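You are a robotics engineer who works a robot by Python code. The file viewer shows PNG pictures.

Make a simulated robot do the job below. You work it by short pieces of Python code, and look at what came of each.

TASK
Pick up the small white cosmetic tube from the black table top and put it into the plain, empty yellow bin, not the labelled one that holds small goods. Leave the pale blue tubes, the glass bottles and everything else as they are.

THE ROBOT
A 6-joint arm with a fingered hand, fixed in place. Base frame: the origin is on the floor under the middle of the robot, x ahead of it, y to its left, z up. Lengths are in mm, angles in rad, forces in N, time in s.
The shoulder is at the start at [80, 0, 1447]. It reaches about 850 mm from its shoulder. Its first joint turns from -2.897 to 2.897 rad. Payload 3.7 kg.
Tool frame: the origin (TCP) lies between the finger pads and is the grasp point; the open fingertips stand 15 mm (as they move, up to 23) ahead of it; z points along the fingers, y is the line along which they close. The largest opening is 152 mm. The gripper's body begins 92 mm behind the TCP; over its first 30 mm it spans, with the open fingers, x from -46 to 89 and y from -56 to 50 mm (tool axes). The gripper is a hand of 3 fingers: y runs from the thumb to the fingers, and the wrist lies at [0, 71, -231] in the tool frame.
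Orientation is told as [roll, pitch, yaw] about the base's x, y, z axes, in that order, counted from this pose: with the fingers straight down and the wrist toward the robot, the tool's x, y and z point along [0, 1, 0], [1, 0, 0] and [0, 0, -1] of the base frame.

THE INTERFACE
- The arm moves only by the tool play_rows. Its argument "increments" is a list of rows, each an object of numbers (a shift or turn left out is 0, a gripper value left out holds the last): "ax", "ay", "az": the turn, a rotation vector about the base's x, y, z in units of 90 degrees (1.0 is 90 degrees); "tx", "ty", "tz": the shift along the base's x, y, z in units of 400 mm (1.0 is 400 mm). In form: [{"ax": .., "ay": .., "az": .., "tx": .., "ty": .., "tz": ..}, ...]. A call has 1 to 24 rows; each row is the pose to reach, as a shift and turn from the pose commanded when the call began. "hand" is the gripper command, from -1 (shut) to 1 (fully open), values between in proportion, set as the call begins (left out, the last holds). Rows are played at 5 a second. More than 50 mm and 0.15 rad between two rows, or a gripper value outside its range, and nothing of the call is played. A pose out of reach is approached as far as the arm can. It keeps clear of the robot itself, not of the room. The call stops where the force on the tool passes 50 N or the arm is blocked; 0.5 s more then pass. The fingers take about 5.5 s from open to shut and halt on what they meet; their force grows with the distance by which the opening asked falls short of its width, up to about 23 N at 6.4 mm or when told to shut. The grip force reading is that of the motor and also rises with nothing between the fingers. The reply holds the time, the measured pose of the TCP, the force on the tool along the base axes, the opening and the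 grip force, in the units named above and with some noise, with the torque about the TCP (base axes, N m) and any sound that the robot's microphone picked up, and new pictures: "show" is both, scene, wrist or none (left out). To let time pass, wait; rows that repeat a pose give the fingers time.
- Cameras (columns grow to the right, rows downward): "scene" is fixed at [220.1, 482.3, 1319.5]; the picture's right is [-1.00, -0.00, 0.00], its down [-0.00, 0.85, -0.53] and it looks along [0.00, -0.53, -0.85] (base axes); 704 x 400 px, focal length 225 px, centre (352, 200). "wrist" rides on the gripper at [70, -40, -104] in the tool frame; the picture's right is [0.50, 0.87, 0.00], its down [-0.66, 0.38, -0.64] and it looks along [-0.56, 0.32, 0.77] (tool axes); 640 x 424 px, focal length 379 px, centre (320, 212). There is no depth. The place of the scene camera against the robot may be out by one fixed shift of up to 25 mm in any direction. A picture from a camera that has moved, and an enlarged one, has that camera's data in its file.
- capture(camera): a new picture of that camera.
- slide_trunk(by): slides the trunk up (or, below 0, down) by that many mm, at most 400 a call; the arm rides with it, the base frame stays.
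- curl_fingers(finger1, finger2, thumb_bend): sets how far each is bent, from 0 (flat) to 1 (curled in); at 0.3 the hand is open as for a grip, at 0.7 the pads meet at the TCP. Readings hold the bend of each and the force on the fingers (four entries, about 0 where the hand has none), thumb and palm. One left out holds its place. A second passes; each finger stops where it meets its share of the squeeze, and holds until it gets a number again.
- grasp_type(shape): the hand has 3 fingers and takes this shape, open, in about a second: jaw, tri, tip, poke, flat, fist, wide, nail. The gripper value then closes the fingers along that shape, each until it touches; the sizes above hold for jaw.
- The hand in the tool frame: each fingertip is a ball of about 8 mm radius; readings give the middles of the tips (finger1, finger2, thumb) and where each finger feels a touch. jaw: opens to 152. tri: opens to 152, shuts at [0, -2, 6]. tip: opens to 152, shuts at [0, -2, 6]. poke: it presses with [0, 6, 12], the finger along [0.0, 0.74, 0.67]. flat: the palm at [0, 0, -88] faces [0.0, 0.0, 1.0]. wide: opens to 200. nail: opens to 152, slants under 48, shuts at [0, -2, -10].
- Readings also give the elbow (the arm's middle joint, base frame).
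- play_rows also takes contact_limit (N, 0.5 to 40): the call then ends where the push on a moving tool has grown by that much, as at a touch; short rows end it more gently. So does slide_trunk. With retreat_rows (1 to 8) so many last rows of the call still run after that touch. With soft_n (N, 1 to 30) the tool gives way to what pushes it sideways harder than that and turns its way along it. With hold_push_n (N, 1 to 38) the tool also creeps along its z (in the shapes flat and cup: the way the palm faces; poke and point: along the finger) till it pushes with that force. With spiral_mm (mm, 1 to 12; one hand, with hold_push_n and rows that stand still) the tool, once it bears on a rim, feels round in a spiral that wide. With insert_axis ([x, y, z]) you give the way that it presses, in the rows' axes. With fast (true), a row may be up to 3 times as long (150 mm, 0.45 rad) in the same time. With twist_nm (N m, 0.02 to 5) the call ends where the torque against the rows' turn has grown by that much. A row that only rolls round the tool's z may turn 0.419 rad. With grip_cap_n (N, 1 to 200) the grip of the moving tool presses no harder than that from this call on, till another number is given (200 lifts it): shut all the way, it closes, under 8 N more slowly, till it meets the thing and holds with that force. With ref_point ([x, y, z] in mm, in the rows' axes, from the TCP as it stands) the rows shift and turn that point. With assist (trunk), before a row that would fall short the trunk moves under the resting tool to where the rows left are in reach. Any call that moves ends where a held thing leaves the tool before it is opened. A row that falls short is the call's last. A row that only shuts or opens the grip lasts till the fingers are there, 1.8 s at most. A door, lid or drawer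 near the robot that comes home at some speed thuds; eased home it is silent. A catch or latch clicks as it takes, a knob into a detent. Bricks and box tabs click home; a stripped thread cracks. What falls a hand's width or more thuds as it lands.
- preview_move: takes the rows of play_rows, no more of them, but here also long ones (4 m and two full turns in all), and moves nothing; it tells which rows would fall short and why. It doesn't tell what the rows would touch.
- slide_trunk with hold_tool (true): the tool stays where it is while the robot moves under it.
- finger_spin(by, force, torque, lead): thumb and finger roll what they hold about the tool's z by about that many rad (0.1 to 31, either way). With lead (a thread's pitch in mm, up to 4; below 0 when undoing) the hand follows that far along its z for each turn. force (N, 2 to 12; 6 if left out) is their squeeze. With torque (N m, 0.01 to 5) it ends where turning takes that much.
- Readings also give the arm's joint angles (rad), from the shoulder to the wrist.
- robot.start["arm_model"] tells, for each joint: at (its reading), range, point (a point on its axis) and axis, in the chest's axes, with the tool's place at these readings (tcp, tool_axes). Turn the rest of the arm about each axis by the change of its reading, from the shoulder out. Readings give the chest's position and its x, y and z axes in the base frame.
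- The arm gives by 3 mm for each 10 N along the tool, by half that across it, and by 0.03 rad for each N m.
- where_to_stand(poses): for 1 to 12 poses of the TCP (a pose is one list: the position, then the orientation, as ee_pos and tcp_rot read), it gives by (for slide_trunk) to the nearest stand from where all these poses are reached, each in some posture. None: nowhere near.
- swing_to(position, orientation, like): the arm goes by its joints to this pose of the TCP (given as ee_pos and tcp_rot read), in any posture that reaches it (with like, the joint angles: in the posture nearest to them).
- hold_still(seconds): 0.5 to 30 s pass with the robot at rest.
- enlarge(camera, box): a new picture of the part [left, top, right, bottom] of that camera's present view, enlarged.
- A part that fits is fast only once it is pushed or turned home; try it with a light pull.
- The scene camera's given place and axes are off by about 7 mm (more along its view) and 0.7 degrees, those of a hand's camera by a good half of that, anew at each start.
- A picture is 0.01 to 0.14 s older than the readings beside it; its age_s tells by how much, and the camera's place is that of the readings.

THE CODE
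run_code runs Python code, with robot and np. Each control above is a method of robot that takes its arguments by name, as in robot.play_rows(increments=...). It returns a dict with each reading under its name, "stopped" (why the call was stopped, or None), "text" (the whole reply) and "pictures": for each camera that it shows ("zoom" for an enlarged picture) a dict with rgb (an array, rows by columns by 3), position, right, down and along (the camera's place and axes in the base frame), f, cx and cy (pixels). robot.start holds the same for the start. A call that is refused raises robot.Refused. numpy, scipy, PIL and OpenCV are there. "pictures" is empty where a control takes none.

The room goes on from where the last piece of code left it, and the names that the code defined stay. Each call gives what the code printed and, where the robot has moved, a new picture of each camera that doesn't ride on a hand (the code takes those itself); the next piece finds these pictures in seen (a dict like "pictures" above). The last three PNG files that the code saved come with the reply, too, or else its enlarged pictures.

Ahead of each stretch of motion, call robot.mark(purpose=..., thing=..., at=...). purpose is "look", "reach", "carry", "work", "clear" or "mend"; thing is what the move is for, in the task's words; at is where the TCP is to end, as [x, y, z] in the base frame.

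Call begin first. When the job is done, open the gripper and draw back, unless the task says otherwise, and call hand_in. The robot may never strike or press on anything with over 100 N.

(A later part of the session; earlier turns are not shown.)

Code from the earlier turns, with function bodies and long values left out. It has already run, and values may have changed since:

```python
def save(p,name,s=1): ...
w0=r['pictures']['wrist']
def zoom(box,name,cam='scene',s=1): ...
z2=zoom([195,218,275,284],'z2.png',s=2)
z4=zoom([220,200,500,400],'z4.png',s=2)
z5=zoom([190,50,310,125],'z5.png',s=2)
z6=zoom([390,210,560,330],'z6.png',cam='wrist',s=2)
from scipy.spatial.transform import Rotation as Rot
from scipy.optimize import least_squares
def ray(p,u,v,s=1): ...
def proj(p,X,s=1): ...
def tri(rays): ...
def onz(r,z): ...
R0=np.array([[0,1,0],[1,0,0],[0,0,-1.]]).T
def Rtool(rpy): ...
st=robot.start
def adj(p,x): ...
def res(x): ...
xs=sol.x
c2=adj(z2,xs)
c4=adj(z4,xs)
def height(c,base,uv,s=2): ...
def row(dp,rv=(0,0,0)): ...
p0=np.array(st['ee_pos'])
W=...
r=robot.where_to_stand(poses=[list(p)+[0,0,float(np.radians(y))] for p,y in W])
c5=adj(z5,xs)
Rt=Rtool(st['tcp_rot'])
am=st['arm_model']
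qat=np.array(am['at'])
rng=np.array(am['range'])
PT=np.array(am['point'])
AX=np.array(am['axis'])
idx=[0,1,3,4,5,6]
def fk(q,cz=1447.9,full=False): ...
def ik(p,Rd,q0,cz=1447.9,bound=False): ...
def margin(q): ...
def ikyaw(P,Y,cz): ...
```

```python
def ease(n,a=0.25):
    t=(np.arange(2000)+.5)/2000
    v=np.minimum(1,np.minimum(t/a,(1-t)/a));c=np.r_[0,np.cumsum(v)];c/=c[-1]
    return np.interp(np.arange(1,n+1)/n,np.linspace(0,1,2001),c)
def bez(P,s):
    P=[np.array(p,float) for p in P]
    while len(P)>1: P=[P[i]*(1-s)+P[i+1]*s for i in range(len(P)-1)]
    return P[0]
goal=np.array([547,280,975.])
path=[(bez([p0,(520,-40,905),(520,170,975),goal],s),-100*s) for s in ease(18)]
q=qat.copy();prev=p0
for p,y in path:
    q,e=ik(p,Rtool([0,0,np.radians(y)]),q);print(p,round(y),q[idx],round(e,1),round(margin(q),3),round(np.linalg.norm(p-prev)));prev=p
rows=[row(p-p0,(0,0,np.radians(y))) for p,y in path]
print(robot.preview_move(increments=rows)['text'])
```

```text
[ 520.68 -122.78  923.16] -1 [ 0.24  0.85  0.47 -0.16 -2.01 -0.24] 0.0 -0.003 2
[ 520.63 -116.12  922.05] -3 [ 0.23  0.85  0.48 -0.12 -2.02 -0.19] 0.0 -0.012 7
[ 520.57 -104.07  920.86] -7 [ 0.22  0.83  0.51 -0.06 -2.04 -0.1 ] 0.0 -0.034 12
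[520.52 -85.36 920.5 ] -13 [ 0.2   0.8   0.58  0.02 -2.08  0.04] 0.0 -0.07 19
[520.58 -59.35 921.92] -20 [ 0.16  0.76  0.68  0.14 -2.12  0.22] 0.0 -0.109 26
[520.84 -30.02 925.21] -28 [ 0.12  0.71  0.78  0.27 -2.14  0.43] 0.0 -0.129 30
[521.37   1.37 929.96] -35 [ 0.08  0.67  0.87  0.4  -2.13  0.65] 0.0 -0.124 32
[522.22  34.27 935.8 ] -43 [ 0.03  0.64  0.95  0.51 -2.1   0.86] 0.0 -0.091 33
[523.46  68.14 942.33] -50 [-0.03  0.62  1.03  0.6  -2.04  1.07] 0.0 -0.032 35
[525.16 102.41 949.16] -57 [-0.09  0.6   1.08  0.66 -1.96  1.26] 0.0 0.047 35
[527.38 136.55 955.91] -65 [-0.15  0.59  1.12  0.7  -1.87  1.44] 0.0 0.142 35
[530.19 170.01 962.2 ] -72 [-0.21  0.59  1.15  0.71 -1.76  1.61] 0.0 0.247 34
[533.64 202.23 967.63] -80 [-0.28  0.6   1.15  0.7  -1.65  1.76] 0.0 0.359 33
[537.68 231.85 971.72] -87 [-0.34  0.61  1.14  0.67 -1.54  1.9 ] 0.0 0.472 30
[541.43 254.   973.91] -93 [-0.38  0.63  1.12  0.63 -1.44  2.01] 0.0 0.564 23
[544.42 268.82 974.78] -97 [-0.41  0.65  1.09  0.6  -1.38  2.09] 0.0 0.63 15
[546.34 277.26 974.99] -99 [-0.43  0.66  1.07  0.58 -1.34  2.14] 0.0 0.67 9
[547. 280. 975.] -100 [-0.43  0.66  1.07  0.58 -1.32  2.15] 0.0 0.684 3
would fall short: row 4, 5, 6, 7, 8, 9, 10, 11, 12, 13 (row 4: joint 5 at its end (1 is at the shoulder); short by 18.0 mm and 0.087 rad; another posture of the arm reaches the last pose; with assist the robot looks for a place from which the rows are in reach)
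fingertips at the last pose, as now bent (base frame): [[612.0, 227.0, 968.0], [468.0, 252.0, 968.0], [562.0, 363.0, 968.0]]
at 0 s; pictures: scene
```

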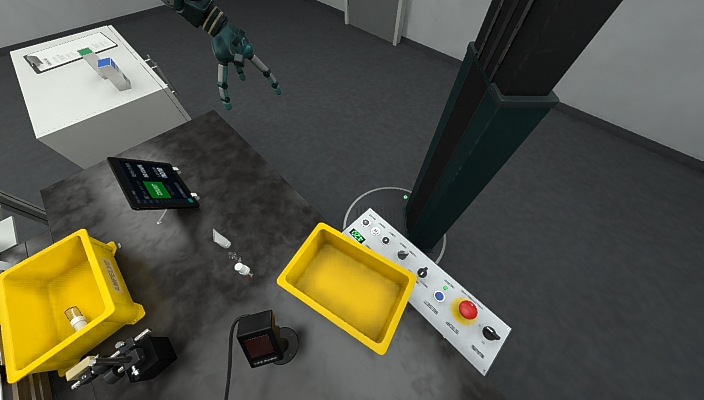

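```python
qg=q.copy()
Rs=Rtool([0,0,0]);pS,_=fk(qat)
rows=[];prev=pS;prevR=Rs
for s in ease(19,0.22):
    p,Ro=fk(qat+(qg-qat)*s)
    rv=Rot.from_matrix(Ro@Rs.T).as_rotvec()
    tp=np.array([p+Ro@np.array(t) for t in st['fingertips']])
    print(p,np.degrees(Rot.from_matrix(Ro@R0.T).as_euler('xyz')),round(np.linalg.norm(p-prev)),round(Rot.from_matrix(Ro@prevR.T).magnitude(),3),tp[:,0].max().round(),tp[:,2].min().round());prev=p;prevR=Ro
    rows.append(row(p-pS,rv))
print(robot.preview_move(increments=rows)['text'])
```

```text
[ 523.82 -122.8   923.56] [-0.49 -0.57 -0.57] 3 0.016 567.0 916.0
[ 532.41 -118.11  922.76] [-1.85 -2.28 -2.31] 10 0.049 578.0 913.0
[ 546.09 -109.71  922.07] [-3.78 -5.19 -5.28] 16 0.081 595.0 908.0
[563.73 -96.69 922.29] [-5.75 -9.27 -9.67] 22 0.113 619.0 902.0
[582.09 -79.33 924.  ] [ -6.99 -13.96 -15.33] 25 0.133 644.0 898.0
[597.35 -59.88 926.85] [ -7.03 -18.23 -21.62] 25 0.133 665.0 895.0
[609.22 -38.42 930.37] [ -5.91 -21.78 -28.6 ] 25 0.132 682.0 893.0
[617.59 -14.96 934.17] [ -3.82 -24.36 -36.26] 25 0.132 695.0 894.0
[622.44  10.52 937.95] [ -1.04 -25.73 -44.43] 26 0.132 703.0 896.0
[623.82  38.02 941.56] [  2.   -25.77 -52.84] 28 0.133 706.0 900.0
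[621.84  67.58 944.95] [  4.79 -24.46 -61.13] 30 0.134 704.0 905.0
[616.58  99.19 948.25] [  6.9  -21.91 -69.01] 32 0.135 698.0 911.0
[608.18 132.82 951.7 ] [  8.   -18.35 -76.31] 35 0.137 688.0 919.0
[596.74 168.34 955.69] [  7.88 -14.05 -82.99] 38 0.139 674.0 929.0
[582.41 205.4  960.67] [  6.46  -9.3  -89.13] 40 0.141 656.0 941.0
[568.16 237.61 966.01] [  4.24  -5.18 -93.99] 36 0.121 638.0 952.0
[556.79 261.06 970.67] [  2.07  -2.27 -97.35] 26 0.088 624.0 961.0
[549.51 275.25 973.86] [  0.55  -0.56 -99.34] 16 0.053 615.0 966.0
[547. 280. 975.] [   0.    0. -100.] 5 0.018 612.0 968.0
every row is in reach
fingertips at the last pose, as now bent (base frame): [[612.0, 226.0, 968.0], [468.0, 251.0, 968.0], [562.0, 363.0, 968.0]]
at 0 s; pictures: scene
```

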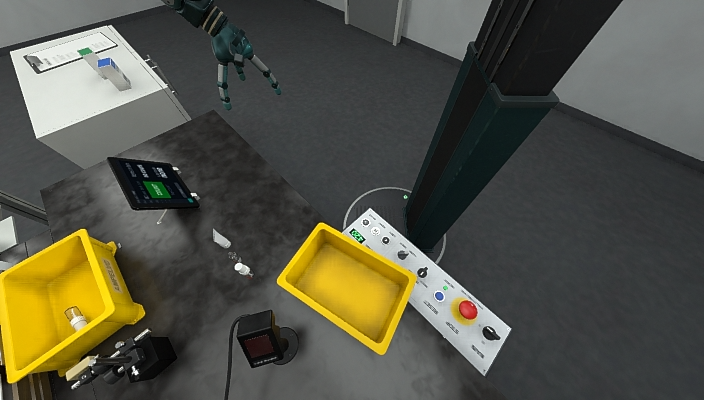

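```python
def mk(tilt,n=18):
    out=[]
    for s in ease(n,0.22):
        p=bez([p0,p0+(goal-p0)*[1/3,1/3,0],p0+(goal-p0)*[2/3,2/3,.7],goal],s)
        b=tilt*6.75*s*(1-s)**2
        Ro=Rot.from_rotvec([0,-np.radians(b),0]).as_matrix()@Rtool([0,0,np.radians(-100*s)])
        out.append((p,Ro))
    return out
path=mk(11)
q=qat.copy();prev=p0;prevR=Rs
for p,Ro in path:
    q,e=ik(p,Ro,q);print(p,q[idx],round(e,1),round(margin(q),3),round(np.linalg.norm(p-prev)),round(Rot.from_matrix(Ro@prevR.T).magnitude(),3));prev=p;prevR=Ro
rows=[row(p-p0,Rot.from_matrix(Ro@Rs.T).as_rotvec()) for p,Ro in path]
print(robot.preview_move(increments=rows)['text'])
```

```text
[ 520.94 -121.26  923.61] [ 0.24  0.82  0.55 -0.16 -2.04 -0.24] 0.0 -0.032 4 0.019
[ 521.65 -110.33  923.74] [ 0.22  0.76  0.69 -0.11 -2.1  -0.19] 0.0 -0.088 11 0.057
[522.83 -92.13 924.28] [ 0.2   0.68  0.85 -0.03 -2.14 -0.08] 0.0 -0.135 18 0.091
[524.48 -66.65 925.67] [ 0.17  0.61  0.99  0.08 -2.17  0.09] 0.0 -0.159 26 0.12
[526.36 -37.81 928.03] [ 0.13  0.57  1.09  0.21 -2.16  0.29] 0.0 -0.157 29 0.129
[528.23  -8.97 931.12] [ 0.09  0.53  1.16  0.32 -2.14  0.49] 0.0 -0.132 29 0.126
[530.1   19.87 934.81] [ 0.05  0.52  1.2   0.43 -2.1   0.68] 0.0 -0.091 29 0.124
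[531.98  48.71 938.99] [-0.    0.51  1.22  0.51 -2.04  0.87] 0.0 -0.037 29 0.125
[533.85  77.55 943.52] [-0.05  0.51  1.23  0.58 -1.98  1.05] 0.0 0.029 29 0.126
[535.72 106.39 948.28] [-0.1   0.52  1.23  0.64 -1.9   1.22] 0.0 0.104 29 0.127
[537.6  135.23 953.16] [-0.15  0.54  1.21  0.67 -1.82  1.39] 0.0 0.188 29 0.128
[539.47 164.07 958.03] [-0.21  0.56  1.19  0.69 -1.73  1.55] 0.0 0.277 29 0.128
[541.34 192.91 962.76] [-0.26  0.58  1.17  0.69 -1.63  1.7 ] 0.0 0.372 29 0.128
[543.22 221.75 967.24] [-0.32  0.61  1.14  0.67 -1.54  1.85] 0.0 0.472 29 0.127
[544.87 247.23 970.88] [-0.37  0.63  1.11  0.64 -1.44  1.98] 0.0 0.563 26 0.111
[546.05 265.43 973.26] [-0.4   0.65  1.08  0.61 -1.38  2.07] 0.0 0.629 18 0.079
[546.76 276.36 974.58] [-0.43  0.66  1.07  0.58 -1.34  2.13] 0.0 0.67 11 0.047
[547. 280. 975.] [-0.43  0.66  1.07  0.58 -1.32  2.15] 0.0 0.684 4 0.016
would fall short: row 2, 3, 4, 5, 6, 7, 8, 9, 10, 11, 12, 13, 14, 15, 16, 17 (row 2: joint 5 at its end (1 is at the shoulder); short by 11.0 mm and 0.052 rad; another posture of the arm reaches the last pose; with assist the robot looks for a place from which the rows are in reach)
fingertips at the last pose, as now bent (base frame): [[612.0, 227.0, 968.0], [468.0, 252.0, 968.0], [562.0, 363.0, 968.0]]
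at 0 s; pictures: scene
```

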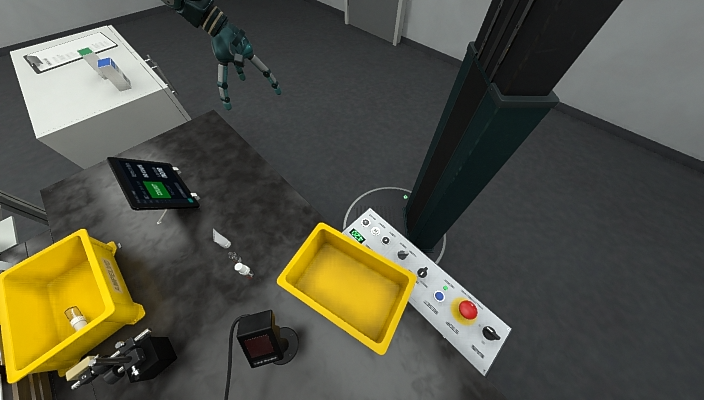

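```python
S=np.linspace(0,1,25)[1:-1]
def qpath(x,s):
    C=[qat]
    for k in range(3):
        c=qat+(qg-qat)*(k+1)/4; c[idx]+=x[6*k:6*k+6]; C.append(c)
    return bez(C+[qg],s)
def f(x):
    r=list(x*3)
    for s in S:
        q=qpath(x,s);p,Ro=fk(q)
        d=p-(pS+(goal-pS)*s)
        r+=list(d/[25,25,8])+list(Rot.from_matrix(Ro@Rtool([0,0,np.radians(-100*s)]).T).as_rotvec()/0.12)
        r.append(min(0,q[5]-(-2.008+0.12*s))*400);r.append(min(0,q[3]-0.42)*100)
    return r
xo=least_squares(f,np.zeros(18)).x
rows=[];prev=pS;prevR=Rs
for s in ease(20,0.22):
    q=qpath(xo,s);p,Ro=fk(q)
    rv=Rot.from_matrix(Ro@Rs.T).as_rotvec()
    tp=np.array([p+Ro@np.array(t) for t in st['fingertips']])
    print(p.round(),np.degrees(Rot.from_matrix(Ro@R0.T).as_euler('xyz')).round(),q[idx],round(np.linalg.norm(p-prev)),round(Rot.from_matrix(Ro@prevR.T).magnitude(),3),tp[:,0].max().round(),tp[:,2].min().round());prev=p;prevR=Ro
    rows.append(row(p-pS,rv))
print(robot.preview_move(increments=rows)['text'])
```

```text
[ 522. -122.  924.] [-0. -0. -1.] [ 0.23  0.86  0.47 -0.16 -2.01 -0.24] 3 0.013 565.0 917.0
[ 526. -113.  925.] [-0. -0. -3.] [ 0.22  0.87  0.46 -0.12 -2.   -0.18] 9 0.04 572.0 917.0
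[532. -99. 926.] [-0. -1. -7.] [ 0.2   0.88  0.44 -0.06 -2.   -0.09] 16 0.068 583.0 918.0
[539. -78. 928.] [ -0.  -1. -12.] [ 0.17  0.89  0.42  0.03 -1.99  0.05] 22 0.096 595.0 919.0
[545. -52. 931.] [ -0.  -1. -19.] [ 0.14  0.9   0.42  0.13 -1.98  0.21] 27 0.118 608.0 923.0
[549. -25. 934.] [ -1.  -1. -26.] [ 0.1   0.89  0.44  0.23 -1.98  0.38] 28 0.117 618.0 926.0
[552.   2. 937.] [ -1.  -0. -32.] [ 0.06  0.88  0.47  0.33 -1.97  0.54] 27 0.113 626.0 931.0
[553.  29. 941.] [ -2.   0. -38.] [ 0.02  0.87  0.52  0.42 -1.96  0.7 ] 27 0.108 631.0 933.0
[554.  55. 944.] [ -2.   1. -44.] [-0.02  0.84  0.58  0.5  -1.94  0.86] 27 0.104 634.0 936.0
[553.  81. 948.] [ -3.   1. -50.] [-0.06  0.82  0.65  0.56 -1.91  1.02] 26 0.102 636.0 939.0
[552. 107. 951.] [ -3.   1. -56.] [-0.1   0.79  0.72  0.62 -1.87  1.17] 26 0.102 636.0 942.0
[550. 132. 955.] [ -3.   0. -62.] [-0.14  0.76  0.8   0.66 -1.82  1.32] 26 0.103 634.0 945.0
[549. 157. 959.] [ -3.   0. -68.] [-0.19  0.73  0.87  0.69 -1.76  1.47] 25 0.107 632.0 949.0
[547. 182. 962.] [ -3.  -0. -74.] [-0.23  0.7   0.94  0.7  -1.69  1.62] 25 0.111 628.0 954.0
[545. 207. 966.] [ -2.  -0. -81.] [-0.28  0.68  1.    0.69 -1.61  1.76] 25 0.115 624.0 958.0
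[545. 232. 970.] [ -2.  -0. -88.] [-0.33  0.66  1.04  0.67 -1.51  1.9 ] 25 0.117 619.0 962.0
[545. 253. 972.] [ -1.  -0. -93.] [-0.37  0.66  1.06  0.63 -1.43  2.01] 21 0.096 616.0 965.0
[546. 268. 974.] [ -0.  -0. -97.] [-0.41  0.66  1.07  0.6  -1.37  2.09] 15 0.069 613.0 967.0
[547. 277. 975.] [ -0.  -0. -99.] [-0.43  0.66  1.07  0.58 -1.34  2.13] 9 0.041 612.0 968.0
[547. 280. 975.] [   0.    0. -100.] [-0.43  0.66  1.07  0.58 -1.32  2.15] 3 0.014 612.0 968.0
every row is in reach
fingertips at the last pose, as now bent (base frame): [[612.0, 226.0, 968.0], [468.0, 251.0, 968.0], [562.0, 363.0, 968.0]]
at 0 s; pictures: scene
```

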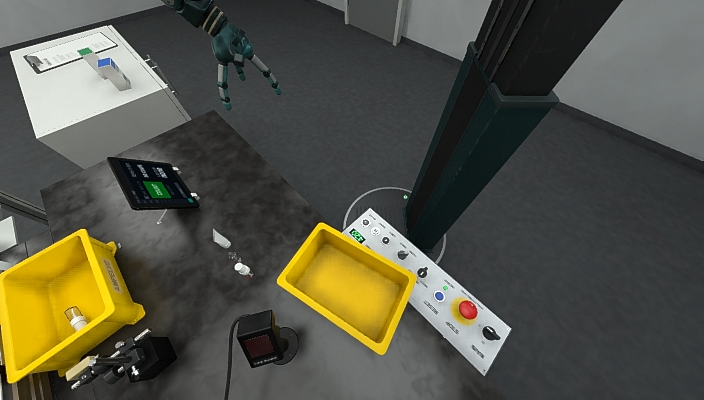

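```python
robot.mark(purpose='reach',thing='small white cosmetic tube',at=[547,280,975])
r1=robot.play_rows(increments=rows,hand=-0.15,show='both');print(r1['text'])
w1=r1['pictures']['wrist'];save(w1,'w1.png',2)
uv=proj(w1,[547,280,780]);print(uv)
wz1=zoom([max(0,int(uv[0]-110)),max(0,int(uv[1]-75)),int(uv[0]+110),int(uv[1]+75)],'wz1.png',cam='wrist',s=2)
```

```text
t: 4.4
ee_pos: [546.0, 280.1, 973.9]
tcp_rot: [-0.001, -0.003, -1.743]
wrist_force: [0.5, 0.0, -0.3]
ft_torque: [0.0, 0.0, 0.02]
opening: 65.3
grip_force: 0.1
shape: jaw
bend: [0.53, 0.53, 0.53]
finger forces: [0.1, 0.0, 0.0, 0.0, 0.0, 0.0]
fingertips: [[35.0, 19.9, 5.7], [-35.1, 20.3, 6.4], [0.7, -40.1, 5.9]]
joint angles: [-0.435, 0.661, 0.0, 1.068, 0.572, -1.33, 2.15]
elbow: [297.5, 101.7, 1200.2]
joints allow a turn about the tool's z of: [0.698, -0.698]
trunk travel left (down, up): [-807.0, 33.0]
chest position: [0.7, -0.3, 1447.9]
chest axes: [[1.0, 0.0, -0.0001], [0.0, 1.0, -0.0001], [0.0001, 0.0001, 1.0]]
[318.78  31.79]
at 4 s; pictures: scene, w1.png, wz1.png
```

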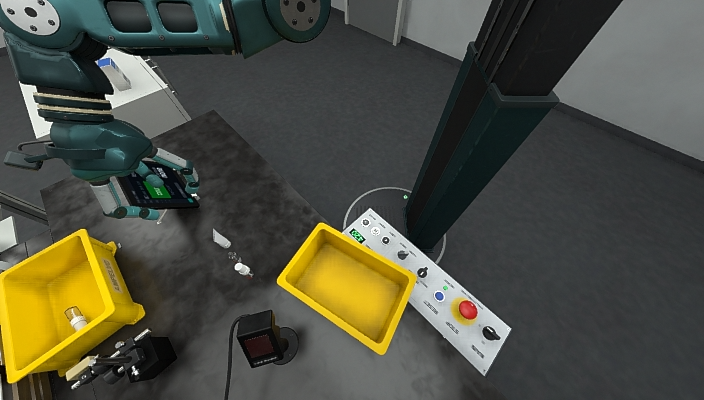

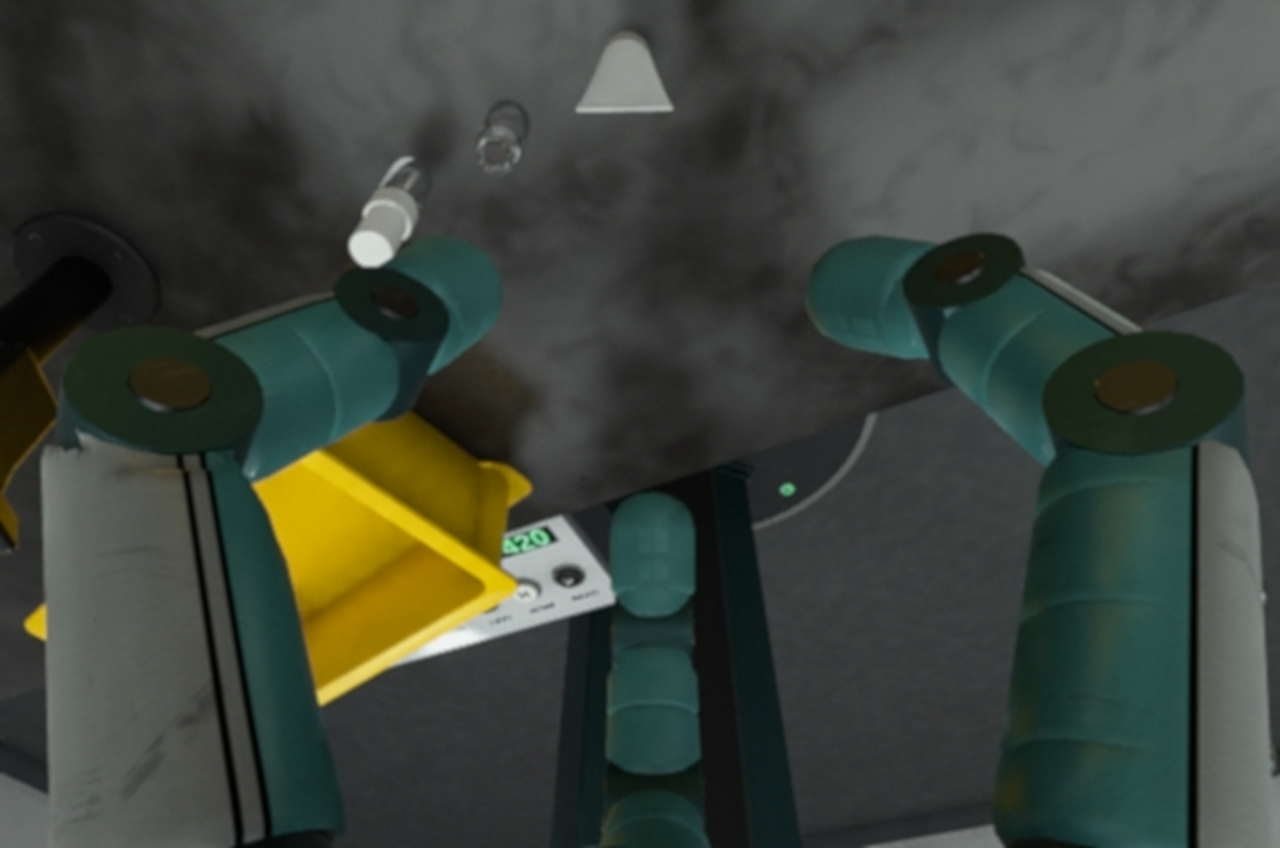

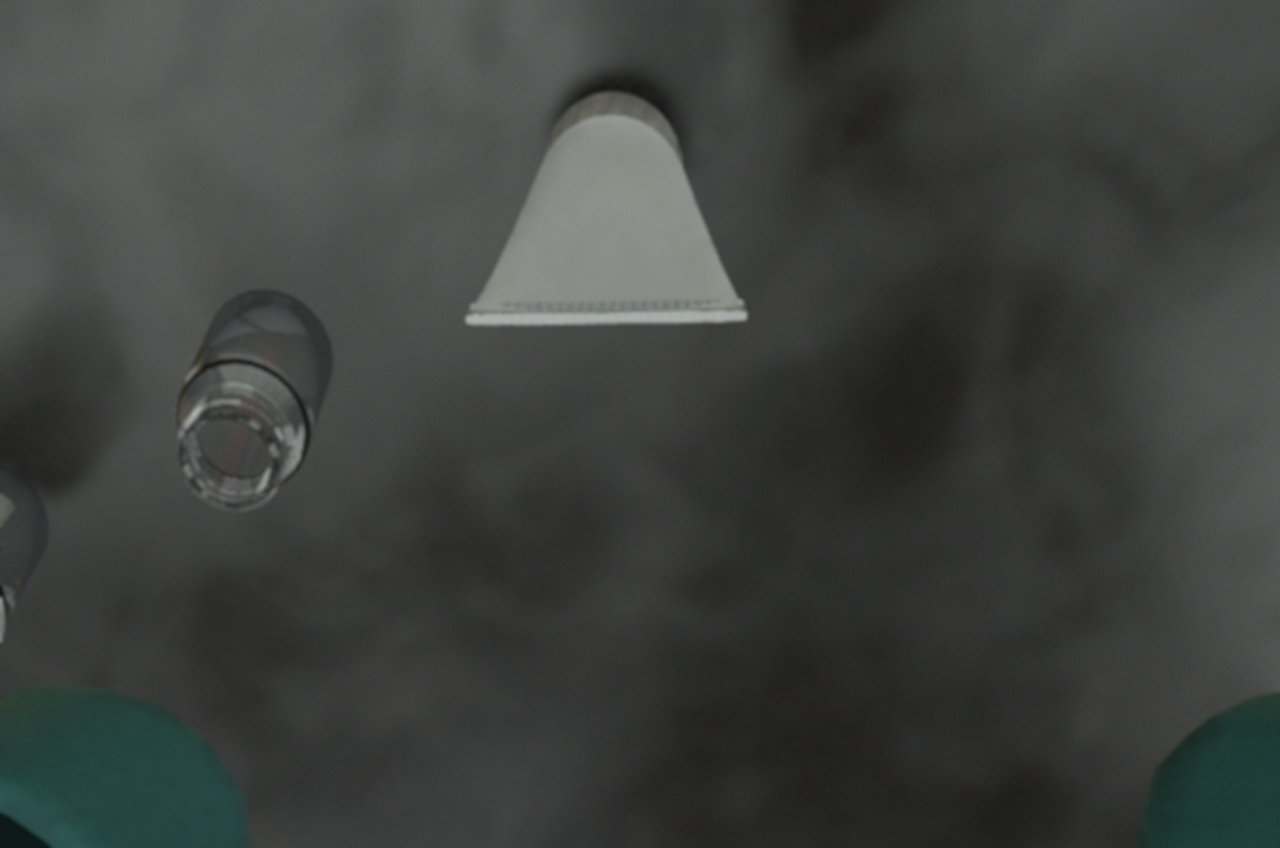

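```python
np.set_printoptions(precision=1,suppress=True,linewidth=160)
for n,a,b in (('crimpA',ray(c2,444,130,2),ray(wz1,747,316,2)),('crimpB',ray(c2,449,278,2),ray(wz1,466,320,2)),('base',ray(c2,597,319,2),ray(wz1,615,158,2)),
  ('b1top',ray(c2,652,444,2),ray(wz1,229,452,2)),('b2top',ray(c2,745,588,2),ray(w1,371,248,2)),('rim',ray(c4,549,90,2),ray(w1,516,590,2)),('rim2',ray(c4,372,326,2),ray(w1,25,626,2)),('panel',ray(c4,745,32,2),ray(w1,624,602,2)),('H',ray(c4,766,123,2),ray(w1,524,595,2))):
    print(n,*tri([a,b]))
wz2=zoom([170,190,330,330],'wz2.png',cam='wrist',s=2)
sz=zoom([90,140,220,235],'sz.png',s=2)
Rt=Rtool(r1['tcp_rot'])
for t in r1['fingertips']:
    X=np.array(r1['ee_pos'])+Rt@np.array(t);print(proj(adj(sz,xs),X,2),proj(w1,X,2))
```

```text
crimpA [547.8 268.2 819.8] [np.float64(0.15567503514589945), np.float64(0.1556750351458376)]
crimpB [536.6 298.3 819.6] [np.float64(0.5651735706678231), np.float64(0.5651735706677774)]
base [543.2 282.8 757.2] [np.float64(0.05368943044025208), np.float64(0.053689430440318694)]
b1top [502.3 321.5 794.8] [np.float64(0.9614909337783976), np.float64(0.9614909337783658)]
b2top [463.5 355.7 820.5] [np.float64(1.3769168103619314), np.float64(1.3769168103619103)]
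rim [293.1 254.9 828.3] [np.float64(0.417949680048352), np.float64(0.4179496800483136)]
rim2 [344.  417.9 927. ] [np.float64(8.143412413439629), np.float64(8.143412413439675)]
panel [166.6 151.3 720.9] [np.float64(0.04099009567948854), np.float64(0.04099009567933627)]
H [154.7 227.  725.1] [np.float64(0.5329415305517705), np.float64(0.5329415305518105)]
[731.1 399.1] [853.4 264.5]
[1027.5  446.6] [637.4 520.4]
[697.6 665.3] [423.  261.7]
at 4 s; pictures: wz2.png, sz.png
```

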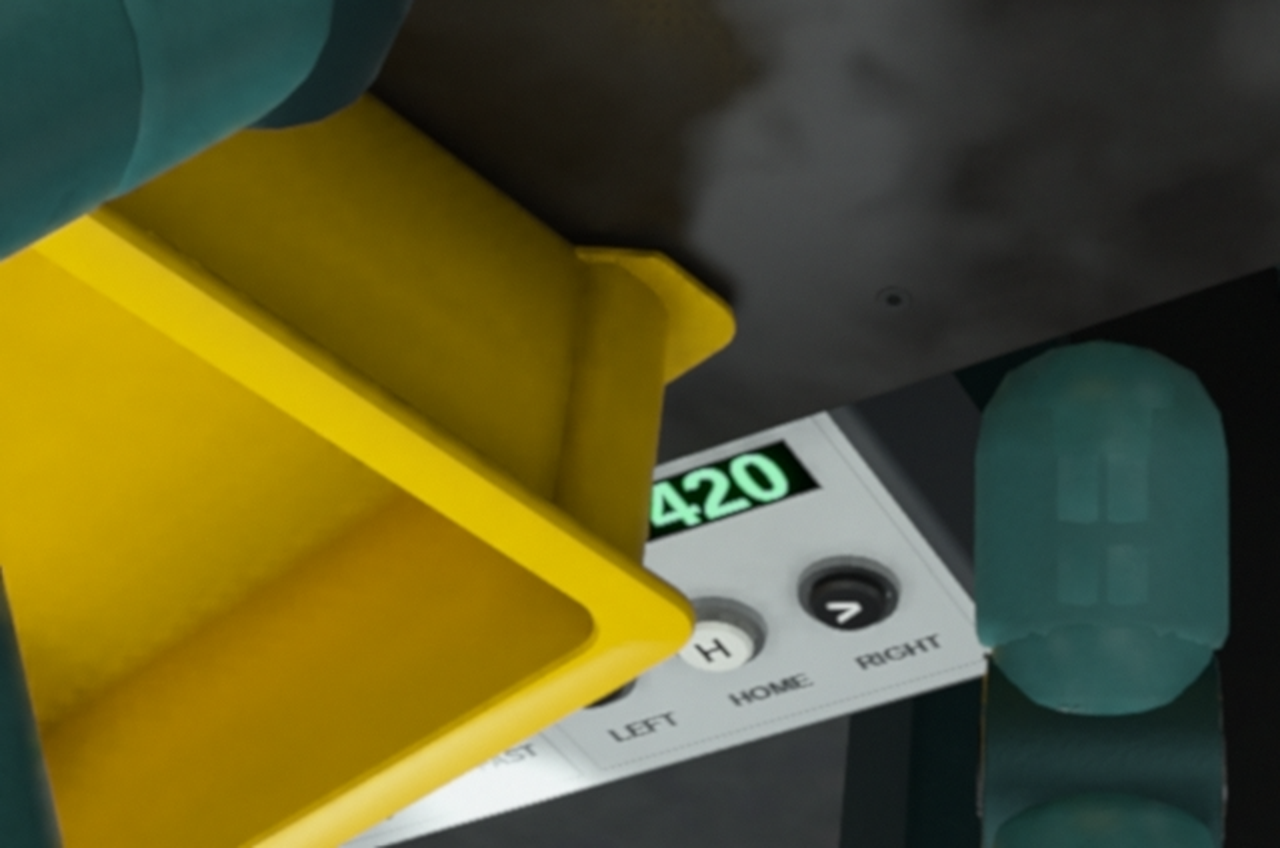

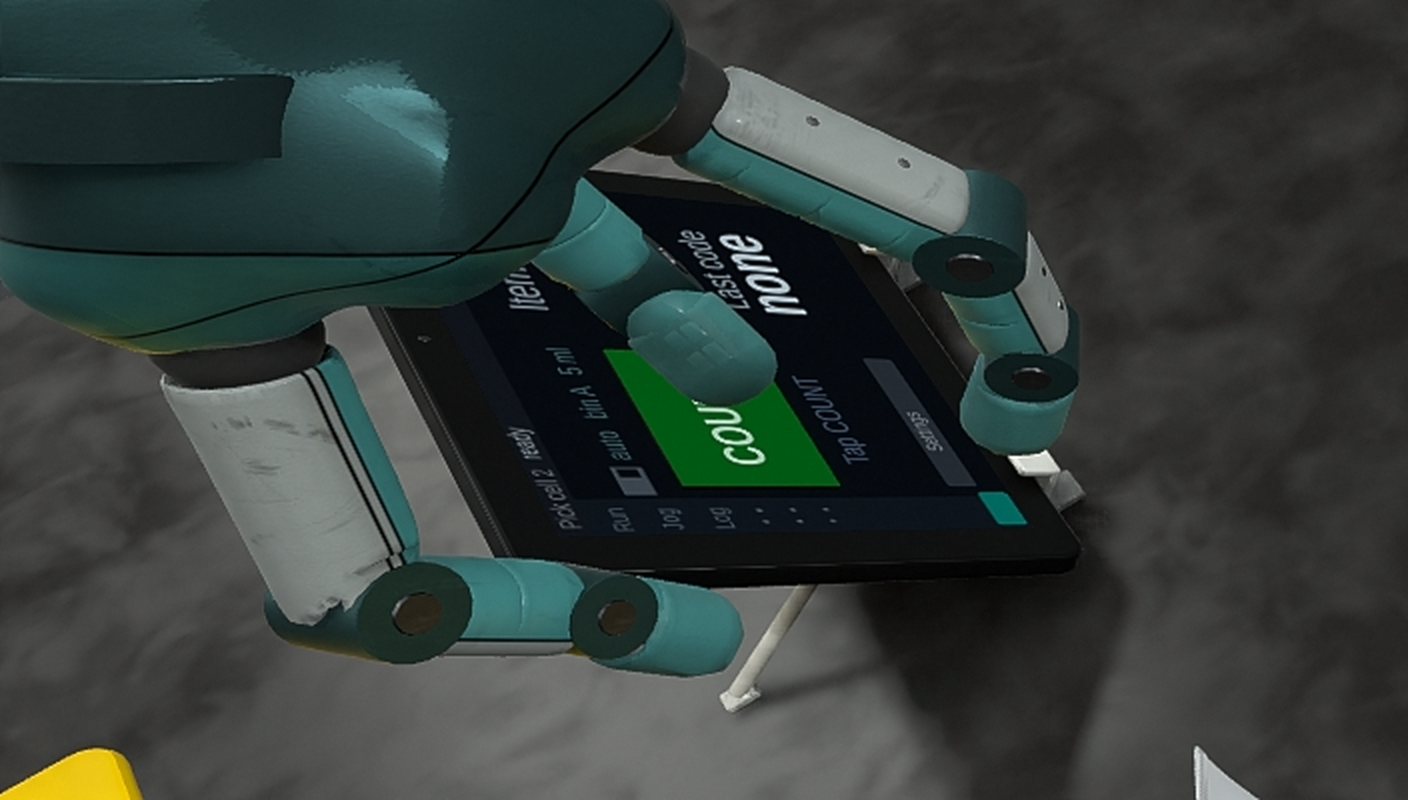

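```python
def wadj(p,rd,x):
    Rt=Rtool(rd['tcp_rot']);return adj(p,np.r_[Rt@x[:3],Rt@x[3:6]])
def e_(a): a=np.radians(a);return np.array([np.cos(a),np.sin(a),0])
def T(rd,v): return np.array(rd['ee_pos'])+Rtool(rd['tcp_rot'])@np.array(v)
RD=[st,r1]
# (cfg, joint, finger angle, side angle, cam, pic, uv)
H=[(0,0,30,-60,'s',z5,(436,383)),(0,1,30,-60,'s',z5,(463,531)),(0,0,-90,0,'s',z5,(878,261)),(0,1,-90,0,'s',z5,(963,384)),
(0,0,30,-60,'w',w0,(1228,386)),(0,1,30,-60,'w',w0,(1174,194)),(0,0,-90,0,'w',w0,(108,383)),(0,1,-90,0,'w',w0,(143,193)),
(1,0,-90,180,'s',sz,(417,613)),(1,1,-90,180,'s',sz,(617,617)),(1,0,150,240,'s',sz,(969,266)),(1,1,150,240,'s',sz,(1032,377)),
(1,0,30,-60,'w',w1,(1136,386)),(1,1,30,-60,'w',w1,(960,266)),(1,0,-90,0,'w',w1,(170,384)),(1,1,-90,0,'w',w1,(394,299))]
TI=[(0,0,z5,(474,611)),(0,1,z5,(631,301)),(0,2,z5,(1011,449)),(1,0,sz,(737,364)),(1,1,sz,(1008,414)),(1,2,sz,(702,632))]
PTS={'crimpA':[(None,z2,(444,130)),(r1,wz1,(747,316))],'crimpB':[(None,z2,(449,278)),(r1,wz1,(466,320))],'base':[(None,z2,(597,319)),(r1,wz1,(615,158))],
'b1':[(None,z2,(652,444)),(r1,wz1,(229,456))],'b2':[(None,z2,(745,588)),(r1,w1,(371,248))],'rim_in':[(None,z4,(556,115)),(r1,wz2,(594,632))],'rim_out':[(None,z4,(549,90)),(r1,wz2,(695,628))],'H':[(None,z4,(766,123)),(r1,wz2,(712,651))],'>':[(None,z4,(727,89)),(r1,wz2,(845,611))],
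'corner':[(None,z5,(317,634)),(st,z6,(420,495))],'screw':[(None,z5,(284,692)),(st,z6,(565,379))]}
def cam(rd,p,x): return adj(p,x[:6]) if rd is None else wadj(p,rd,x[6:12])
def pts(x): return {n:tri([ray(cam(rd,p,x),*uv,2) for rd,p,uv in o])[0] for n,o in PTS.items()}
def perp(c,uv,X):
    o,d=ray(c,*uv,2);return np.cross(X-o,d)
def res(x):
    r=[];hb=x[12:20].reshape(2,2,2);w=x[20:22]
    for cf,j,a,sa,k,p,uv in H:
        g=min(cf,1)
        X=T(RD[cf],hb[g,j,0]*e_(a)+w[j]*e_(sa)+[0,0,hb[g,j,1]])
        r+=list(perp(cam(None if k=='s' else RD[cf],p,x),uv,X)/(0.8 if k=='s' else 0.3))
    for cf,i,p,uv in TI: r+=list(perp(cam(None,p,x),uv,T(RD[cf],RD[cf]['fingertips'][i]))/1.8)
    P=pts(x)
    for n,o in PTS.items():
        for rd,p,uv in o: r+=list(perp(cam(rd,p,x),uv,P[n])/0.7)
    r+=[(P['corner'][2]-P['base'][2])/4,(P['screw'][2]-P['base'][2])/4]
    r+=list(x[:3]/15)+list(x[3:6]/0.009)+list(x[6:9]/3)+list(x[9:12]/0.006)
    return r
x0=np.r_[xs,np.zeros(6),66,-46,78,-14,60,-45,50,-12,10,9]
sol=least_squares(res,x0,x_scale='jac');xb=sol.x
print(xb[:3],xb[3:6]*1e3,xb[6:9],xb[9:12]*1e3,xb[12:],sol.cost,np.abs(sol.fun).max())
for n,v in pts(xb).items(): print(n,v)
```

```text
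[ -4.6  20.6 -14.9] [-6.4  0.1  1.2] [ 3.  -4.9 -4.8] [0.2 2.9 5.6] [ 68.2 -47.5  79.7 -15.5  61.8 -46.2  49.9 -15.5   7.    7.6] 175.31314544072782 7.901391051364743
crimpA [548.8 270.9 812.6]
crimpB [537.2 302.1 812.9]
base [544.4 285.8 748.8]
b1 [501.9 326.1 788.9]
b2 [462.4 361.6 815.8]
rim_in [284.4 276.  825.6]
rim_out [289.9 259.1 824.3]
H [150.3 232.1 722.2]
> [177.1 205.3 722.3]
corner [ 766.  -276.1  748.8]
screw [ 768.6 -245.1  746.9]
at 4 s; pictures: none, as the robot has not moved
```

```python
print(sol.fun[:66].reshape(-1,3))
def res(x):
    r=[];hb=x[12:20].reshape(2,2,2);w=x[20:24]
    for cf,j,a,sa,k,p,uv in H:
        g=min(cf,1)
        X=T(RD[cf],hb[g,j,0]*e_(a)+w[j+(2 if a==-90 else 0)]*e_(sa)+[0,0,hb[g,j,1]])
        r+=list(perp(cam(None if k=='s' else RD[cf],p,x),uv,X)/(0.8 if k=='s' else 0.4))
    for cf,i,p,uv in TI: r+=list(perp(cam(None,p,x),uv,T(RD[cf],RD[cf]['fingertips'][i]))/1.8)
    P=pts(x)
    for n,o in PTS.items():
        for rd,p,uv in o: r+=list(perp(cam(rd,p,x),uv,P[n])/0.7)
    r+=[(P['corner'][2]-P['base'][2])/4,(P['screw'][2]-P['base'][2])/4]
    r+=list(x[:3]/15)+list(x[3:6]/0.009)+list(x[6:9]/3)+list(x[9:12]/0.006)
    return r
sol=least_squares(res,np.r_[x0,10,9],x_scale='jac',loss='soft_l1');xb=sol.x
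print(xb[:3],xb[3:6]*1e3,xb[6:9],xb[9:12]*1e3,xb[12:],sol.cost,np.abs(sol.fun).max())
print(sol.fun[:66].reshape(-1,3))
for n,v in pts(xb).items(): print(n,v)
```

```text
[[-0.3 -0.6  0.7]
 [ 0.4 -0.4  1.1]
 [-0.4 -0.5  0.6]
 [-0.1  0.3 -0.5]
 [-1.5  0.5 -1.9]
 [-2.5  1.3 -2.1]
 [ 0.8  1.5 -1.9]
 [-0.3  2.4 -1.5]
 [ 1.3 -1.1  2.2]
 [-2.4 -1.4 -1.8]
 [ 0.9 -1.   1.7]
 [ 0.5  4.3 -2.7]
 [ 2.2  1.8 -2.8]
 [-2.4 -7.9  5.8]
 [ 2.6 -0.  -2.6]
 [-7.7  4.   5.8]
 [ 1.   0.6  0. ]
 [ 0.3  0.7 -1. ]
 [ 0.4  0.8 -1. ]
 [-0.9  0.1 -1.1]
 [-0.5 -1.5  0.6]
 [-0.1  0.4 -0.4]]
[ -8.8  18.7 -10.9] [-1.9  0.   6.7] [ 4.  -4.6 -6.4] [4.4 2.1 1.1] [ 68.7 -48.9  80.4 -15.9  62.2 -47.7  50.7 -17.1   7.6   7.7   7.7   7.3] 47.96633374392877 8.489953964567407
[[-0.  -0.3  0.4]
 [-0.1 -0.2  0.3]
 [-0.1 -0.3  0.4]
 [-0.1 -0.1  0. ]
 [-0.  -0.1 -0. ]
 [-0.7  0.3 -0.6]
 [ 0.4 -0.1 -0.1]
 [ 0.2  0.7 -0.6]
 [ 1.1 -0.7  1.7]
 [-2.7  0.2 -2.9]
 [ 0.3 -0.4  0.6]
 [ 0.7  5.  -3. ]
 [ 1.   0.4 -0.8]
 [-1.1 -7.2  4.9]
 [ 0.6  0.2 -0.5]
 [-8.5  0.8  5.9]
 [ 0.8  0.5  0. ]
 [ 0.3  0.6 -0.8]
 [ 0.1  0.8 -1.2]
 [-1.1  0.  -1.2]
 [-0.8 -1.4  0.2]
 [-0.2  0.4 -0.4]]
crimpA [549.1 270.8 811. ]
crimpB [537.2 302.3 811.4]
base [544.6 286.1 746.5]
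b1 [501.4 326.5 787.3]
b2 [461.3 362.  814.6]
rim_in [282.  274.6 824.4]
rim_out [287.7 257.6 823.1]
H [147.1 230.2 720. ]
> [174.3 203.3 720. ]
corner [ 768.5 -275.8  747.1]
screw [ 770.7 -244.3  745.5]
at 4 s; pictures: none, as the robot has not moved
```

```python
robot.mark(purpose='reach',thing='small white cosmetic tube',at=[546,280,844])
r2=robot.slide_trunk(by=-130);print(r2['text'])
w2=robot.capture(camera='wrist')['pictures']['wrist'];save(w2,'w2.png',2)
sz2=zoom([165,185,275,270],'sz2.png',s=2)
wz3=zoom([220,50,420,190],'wz3.png',cam='wrist',s=2)
for n,v in pts(xb).items(): print(n,proj(cam(r2,w2,xb),v,2),proj(cam(r2,wz3,xb),v,2))
for t in r2['fingertips']: print(proj(cam(None,sz2,xb),T(r2,t),2))
```

```text
t: 6.4
ee_pos: [546.9, 279.2, 846.1]
tcp_rot: [0.001, -0.003, -1.751]
wrist_force: [-0.2, 0.0, 0.0]
ft_torque: [0.02, 0.05, -0.02]
opening: 65.3
grip_force: 0.1
shape: jaw
bend: [0.53, 0.53, 0.53]
finger forces: [0.0, 0.0, 0.1, 0.0, 0.1, 0.0]
fingertips: [[35.0, 19.9, 5.7], [-35.1, 20.3, 6.4], [0.7, -40.1, 5.9]]
joint angles: [-0.435, 0.66, 0.0, 1.068, 0.571, -1.325, 2.157]
elbow: [289.3, 98.8, 1069.4]
trunk travel left (down, up): [-677.0, 163.0]
chest position: [0.3, 0.6, 1317.6]
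chest axes: [[1.0, 0.0, 0.0], [0.0, 1.0, -0.0001], [0.0, 0.0001, 1.0]]
crimpA [689.2 301.2] [789.1 609.3]
crimpB [533.4 304.1] [317.1 618.2]
base [621.2 179.3] [582.9 240.1]
b1 [418.6 340.7] [-30.6 728.9]
b2 [229.5 483.9] [-603.3 1162.5]
rim_in [437.2 844.2] [  25.9 2253.9]
rim_out [481.3 841.3] [ 159.4 2245.2]
H [502.5 761.6] [ 223.6 2003.7]
> [554.8 749. ] [ 381.9 1965.5]
corner [2921.5  109.3] [7549.9   28. ]
screw [2890.5   55. ] [7456.3 -136.5]
[491.9 295.8]
[753.2 343.3]
[485.3 543.7]
at 6 s; pictures: scene, w2.png, sz2.png, wz3.png
```

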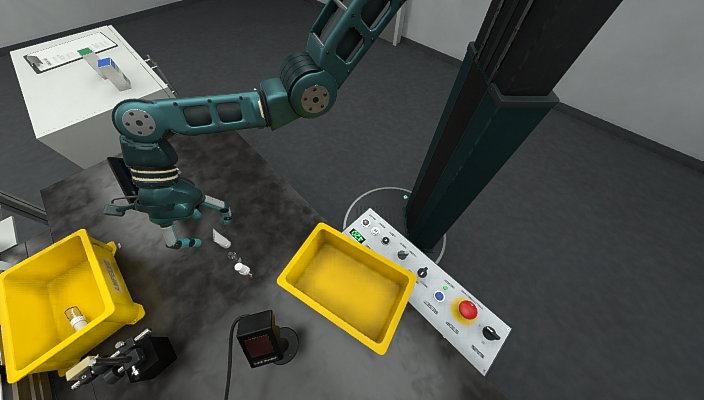

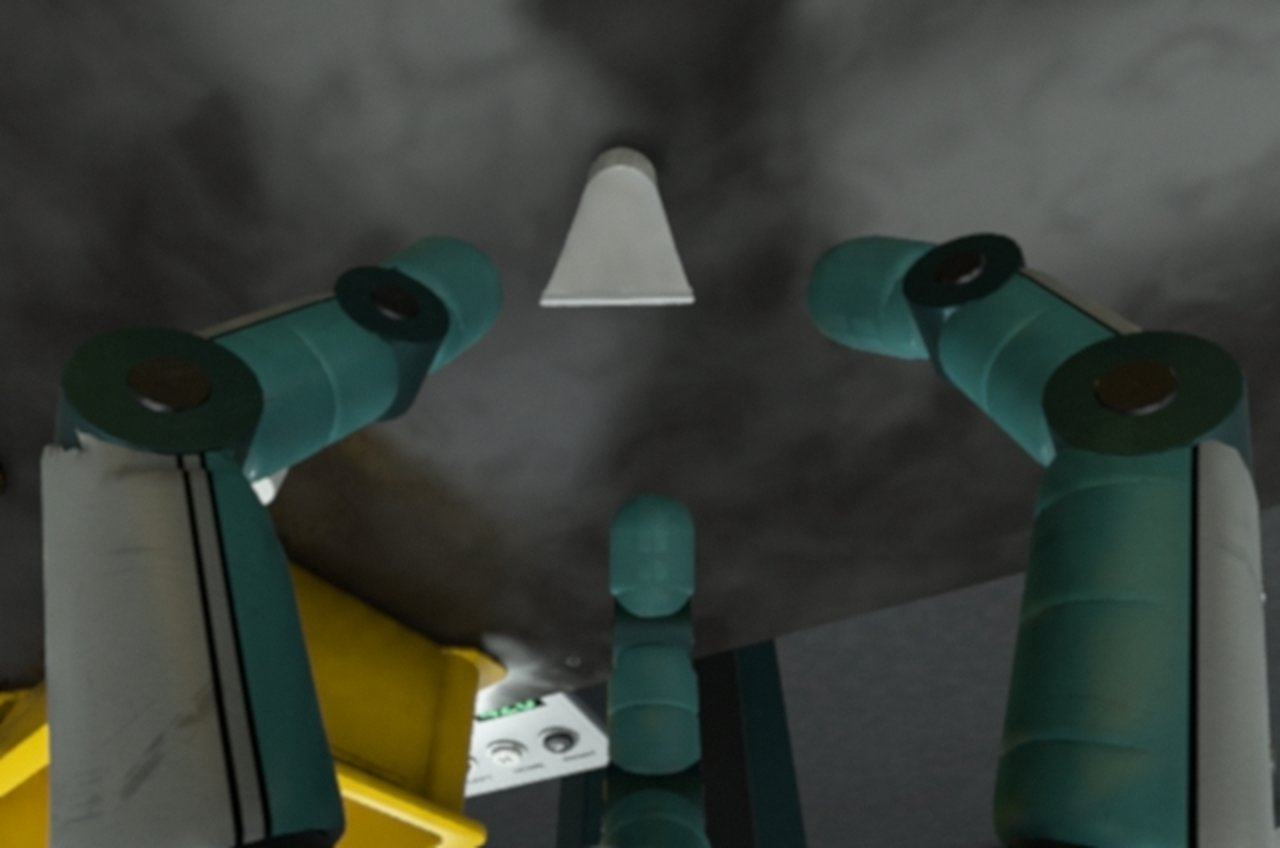

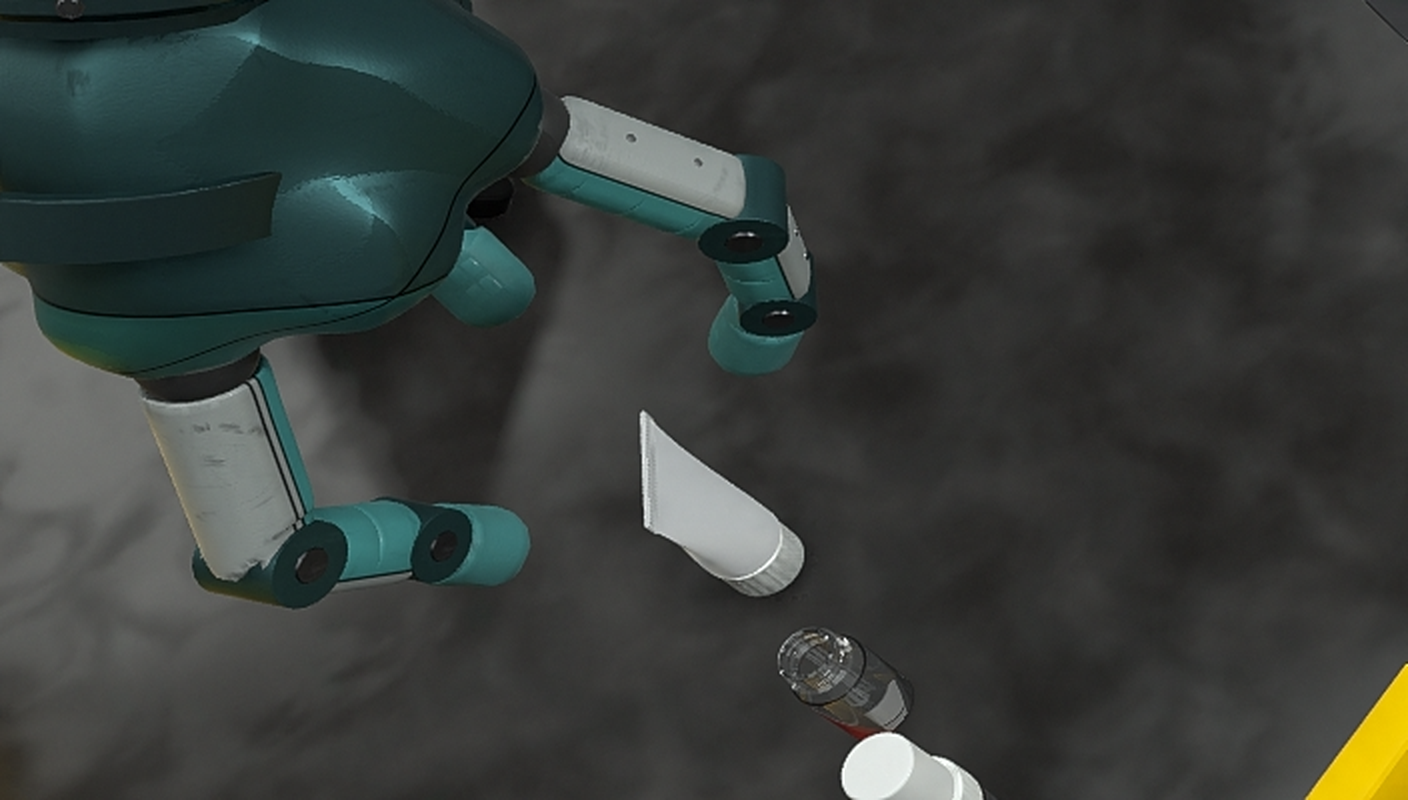

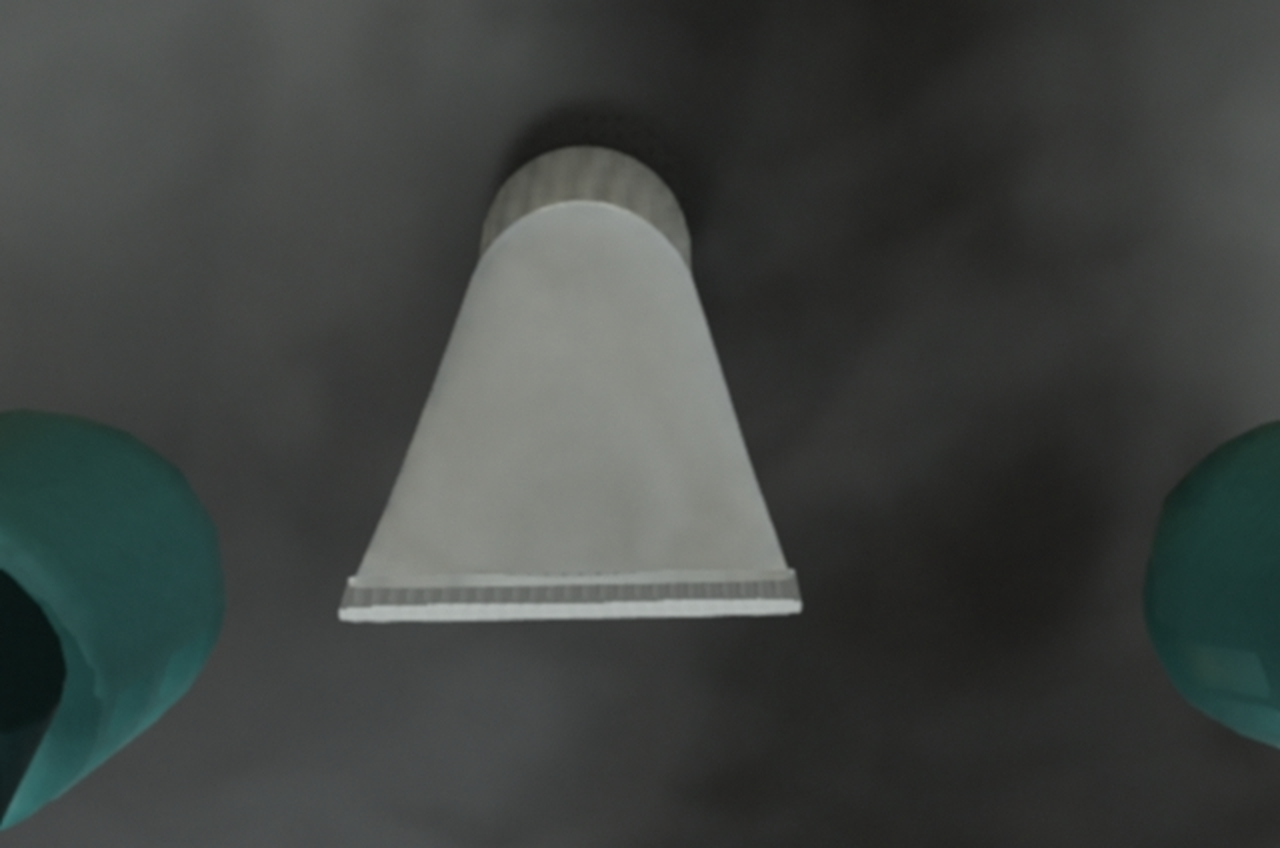

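```python
RD=[st,r1,r2]
H+=[(2,0,-90,180,'s',sz2,(311,566)),(2,1,-90,180,'s',sz2,(442,545)),(2,0,150,240,'s',sz2,(743,242)),(2,1,150,240,'s',sz2,(779,319))]
TI+=[(2,0,sz2,(499,291)),(2,1,sz2,(746,341)),(2,2,sz2,(494,545))]
PTS['crimpA'].append((r2,wz3,(802,606)));PTS['crimpB'].append((r2,wz3,(339,615)));PTS['base'].append((r2,wz3,(586,242)))
PTS['H'].append((r2,w2,(506,758)));PTS['rim_out'].append((r2,w2,(487,835)))
sol=least_squares(res,xb,x_scale='jac',loss='soft_l1');xb=sol.x
print(xb[:3],xb[3:6]*1e3,xb[6:9],xb[9:12]*1e3,xb[12:],sol.cost,np.abs(sol.fun).max())
P=pts(xb)
for n,v in P.items(): print(n,v)
cw=cam(r2,wz3,xb)
print('cap dia',np.linalg.norm(onz(ray(cw,482,242,2),P['base'][2])-onz(ray(cw,690,242,2),P['base'][2])))
e0=onz(ray(cw,586,146,2),P['base'][2]);print(e0,height(cw,e0,(584,201)))
c4=cam(None,z4,xb);h=P['rim_in'][2]
for nm,L in (('out',((548,83),(938,300),(797,627),(365,327))),('in',((553,110),(905,312),(786,582),(402,320)))):
    Q=[onz(ray(c4,*uv,2),h) for uv in L]
    print(nm,Q,np.mean(Q,0),[round(np.linalg.norm(Q[i]-Q[i-1])) for i in range(4)])
rb=onz(ray(c4,400,583,2),750);print('reader',rb,[onz(ray(c4,*uv,2),900) for uv in ((348,438),(225,470),(398,630),(275,672))])
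```

```text
[-11.2  18.4 -10.8] [-0.9 -3.1  8.5] [ 6.1 -6.2 -7.5] [-1.1  3.7  3.3] [ 69.8 -50.3  81.5 -17.4  63.5 -49.1  51.5 -18.8   9.7   9.8  10.4  10. ] 68.06442280134087 8.047435227669455
crimpA [550.6 270.2 809.3]
crimpB [538.6 301.8 809.5]
base [546.  285.7 744.7]
b1 [502.6 326.4 785.3]
b2 [462.2 362.3 812.8]
rim_in [281.8 274.8 823.6]
rim_out [287.5 257.1 821.3]
H [146.8 229.5 718.2]
> [174.3 203.1 719.5]
corner [ 770.1 -275.7  747.3]
screw [ 772.  -243.6  746.2]
cap dia 19.531496357935325
[554.2 288.7 744.7] [554.2 288.7 757.9]
out [array([288.3, 253.3, 823.6]), array([ 72. , 378.7, 823.6]), array([154.9, 521. , 823.6]), array([371.1, 395.8, 823.6])] [221.6 387.2 823.6] [165, 250, 165, 250]
in [array([283.8, 271.1, 823.6]), array([ 90.1, 385. , 823.6]), array([158.9, 504.4, 823.6]), array([352.5, 392.1, 823.6])] [221.3 388.2 823.6] [139, 225, 138, 224]
reader [352.4 507.9 750. ] [array([344. , 456.3, 900. ]), array([391.4, 468.5, 900. ]), array([312.1, 520.6, 900. ]), array([354.8, 533.7, 900. ])]
at 6 s; pictures: none, as the robot has not moved
```

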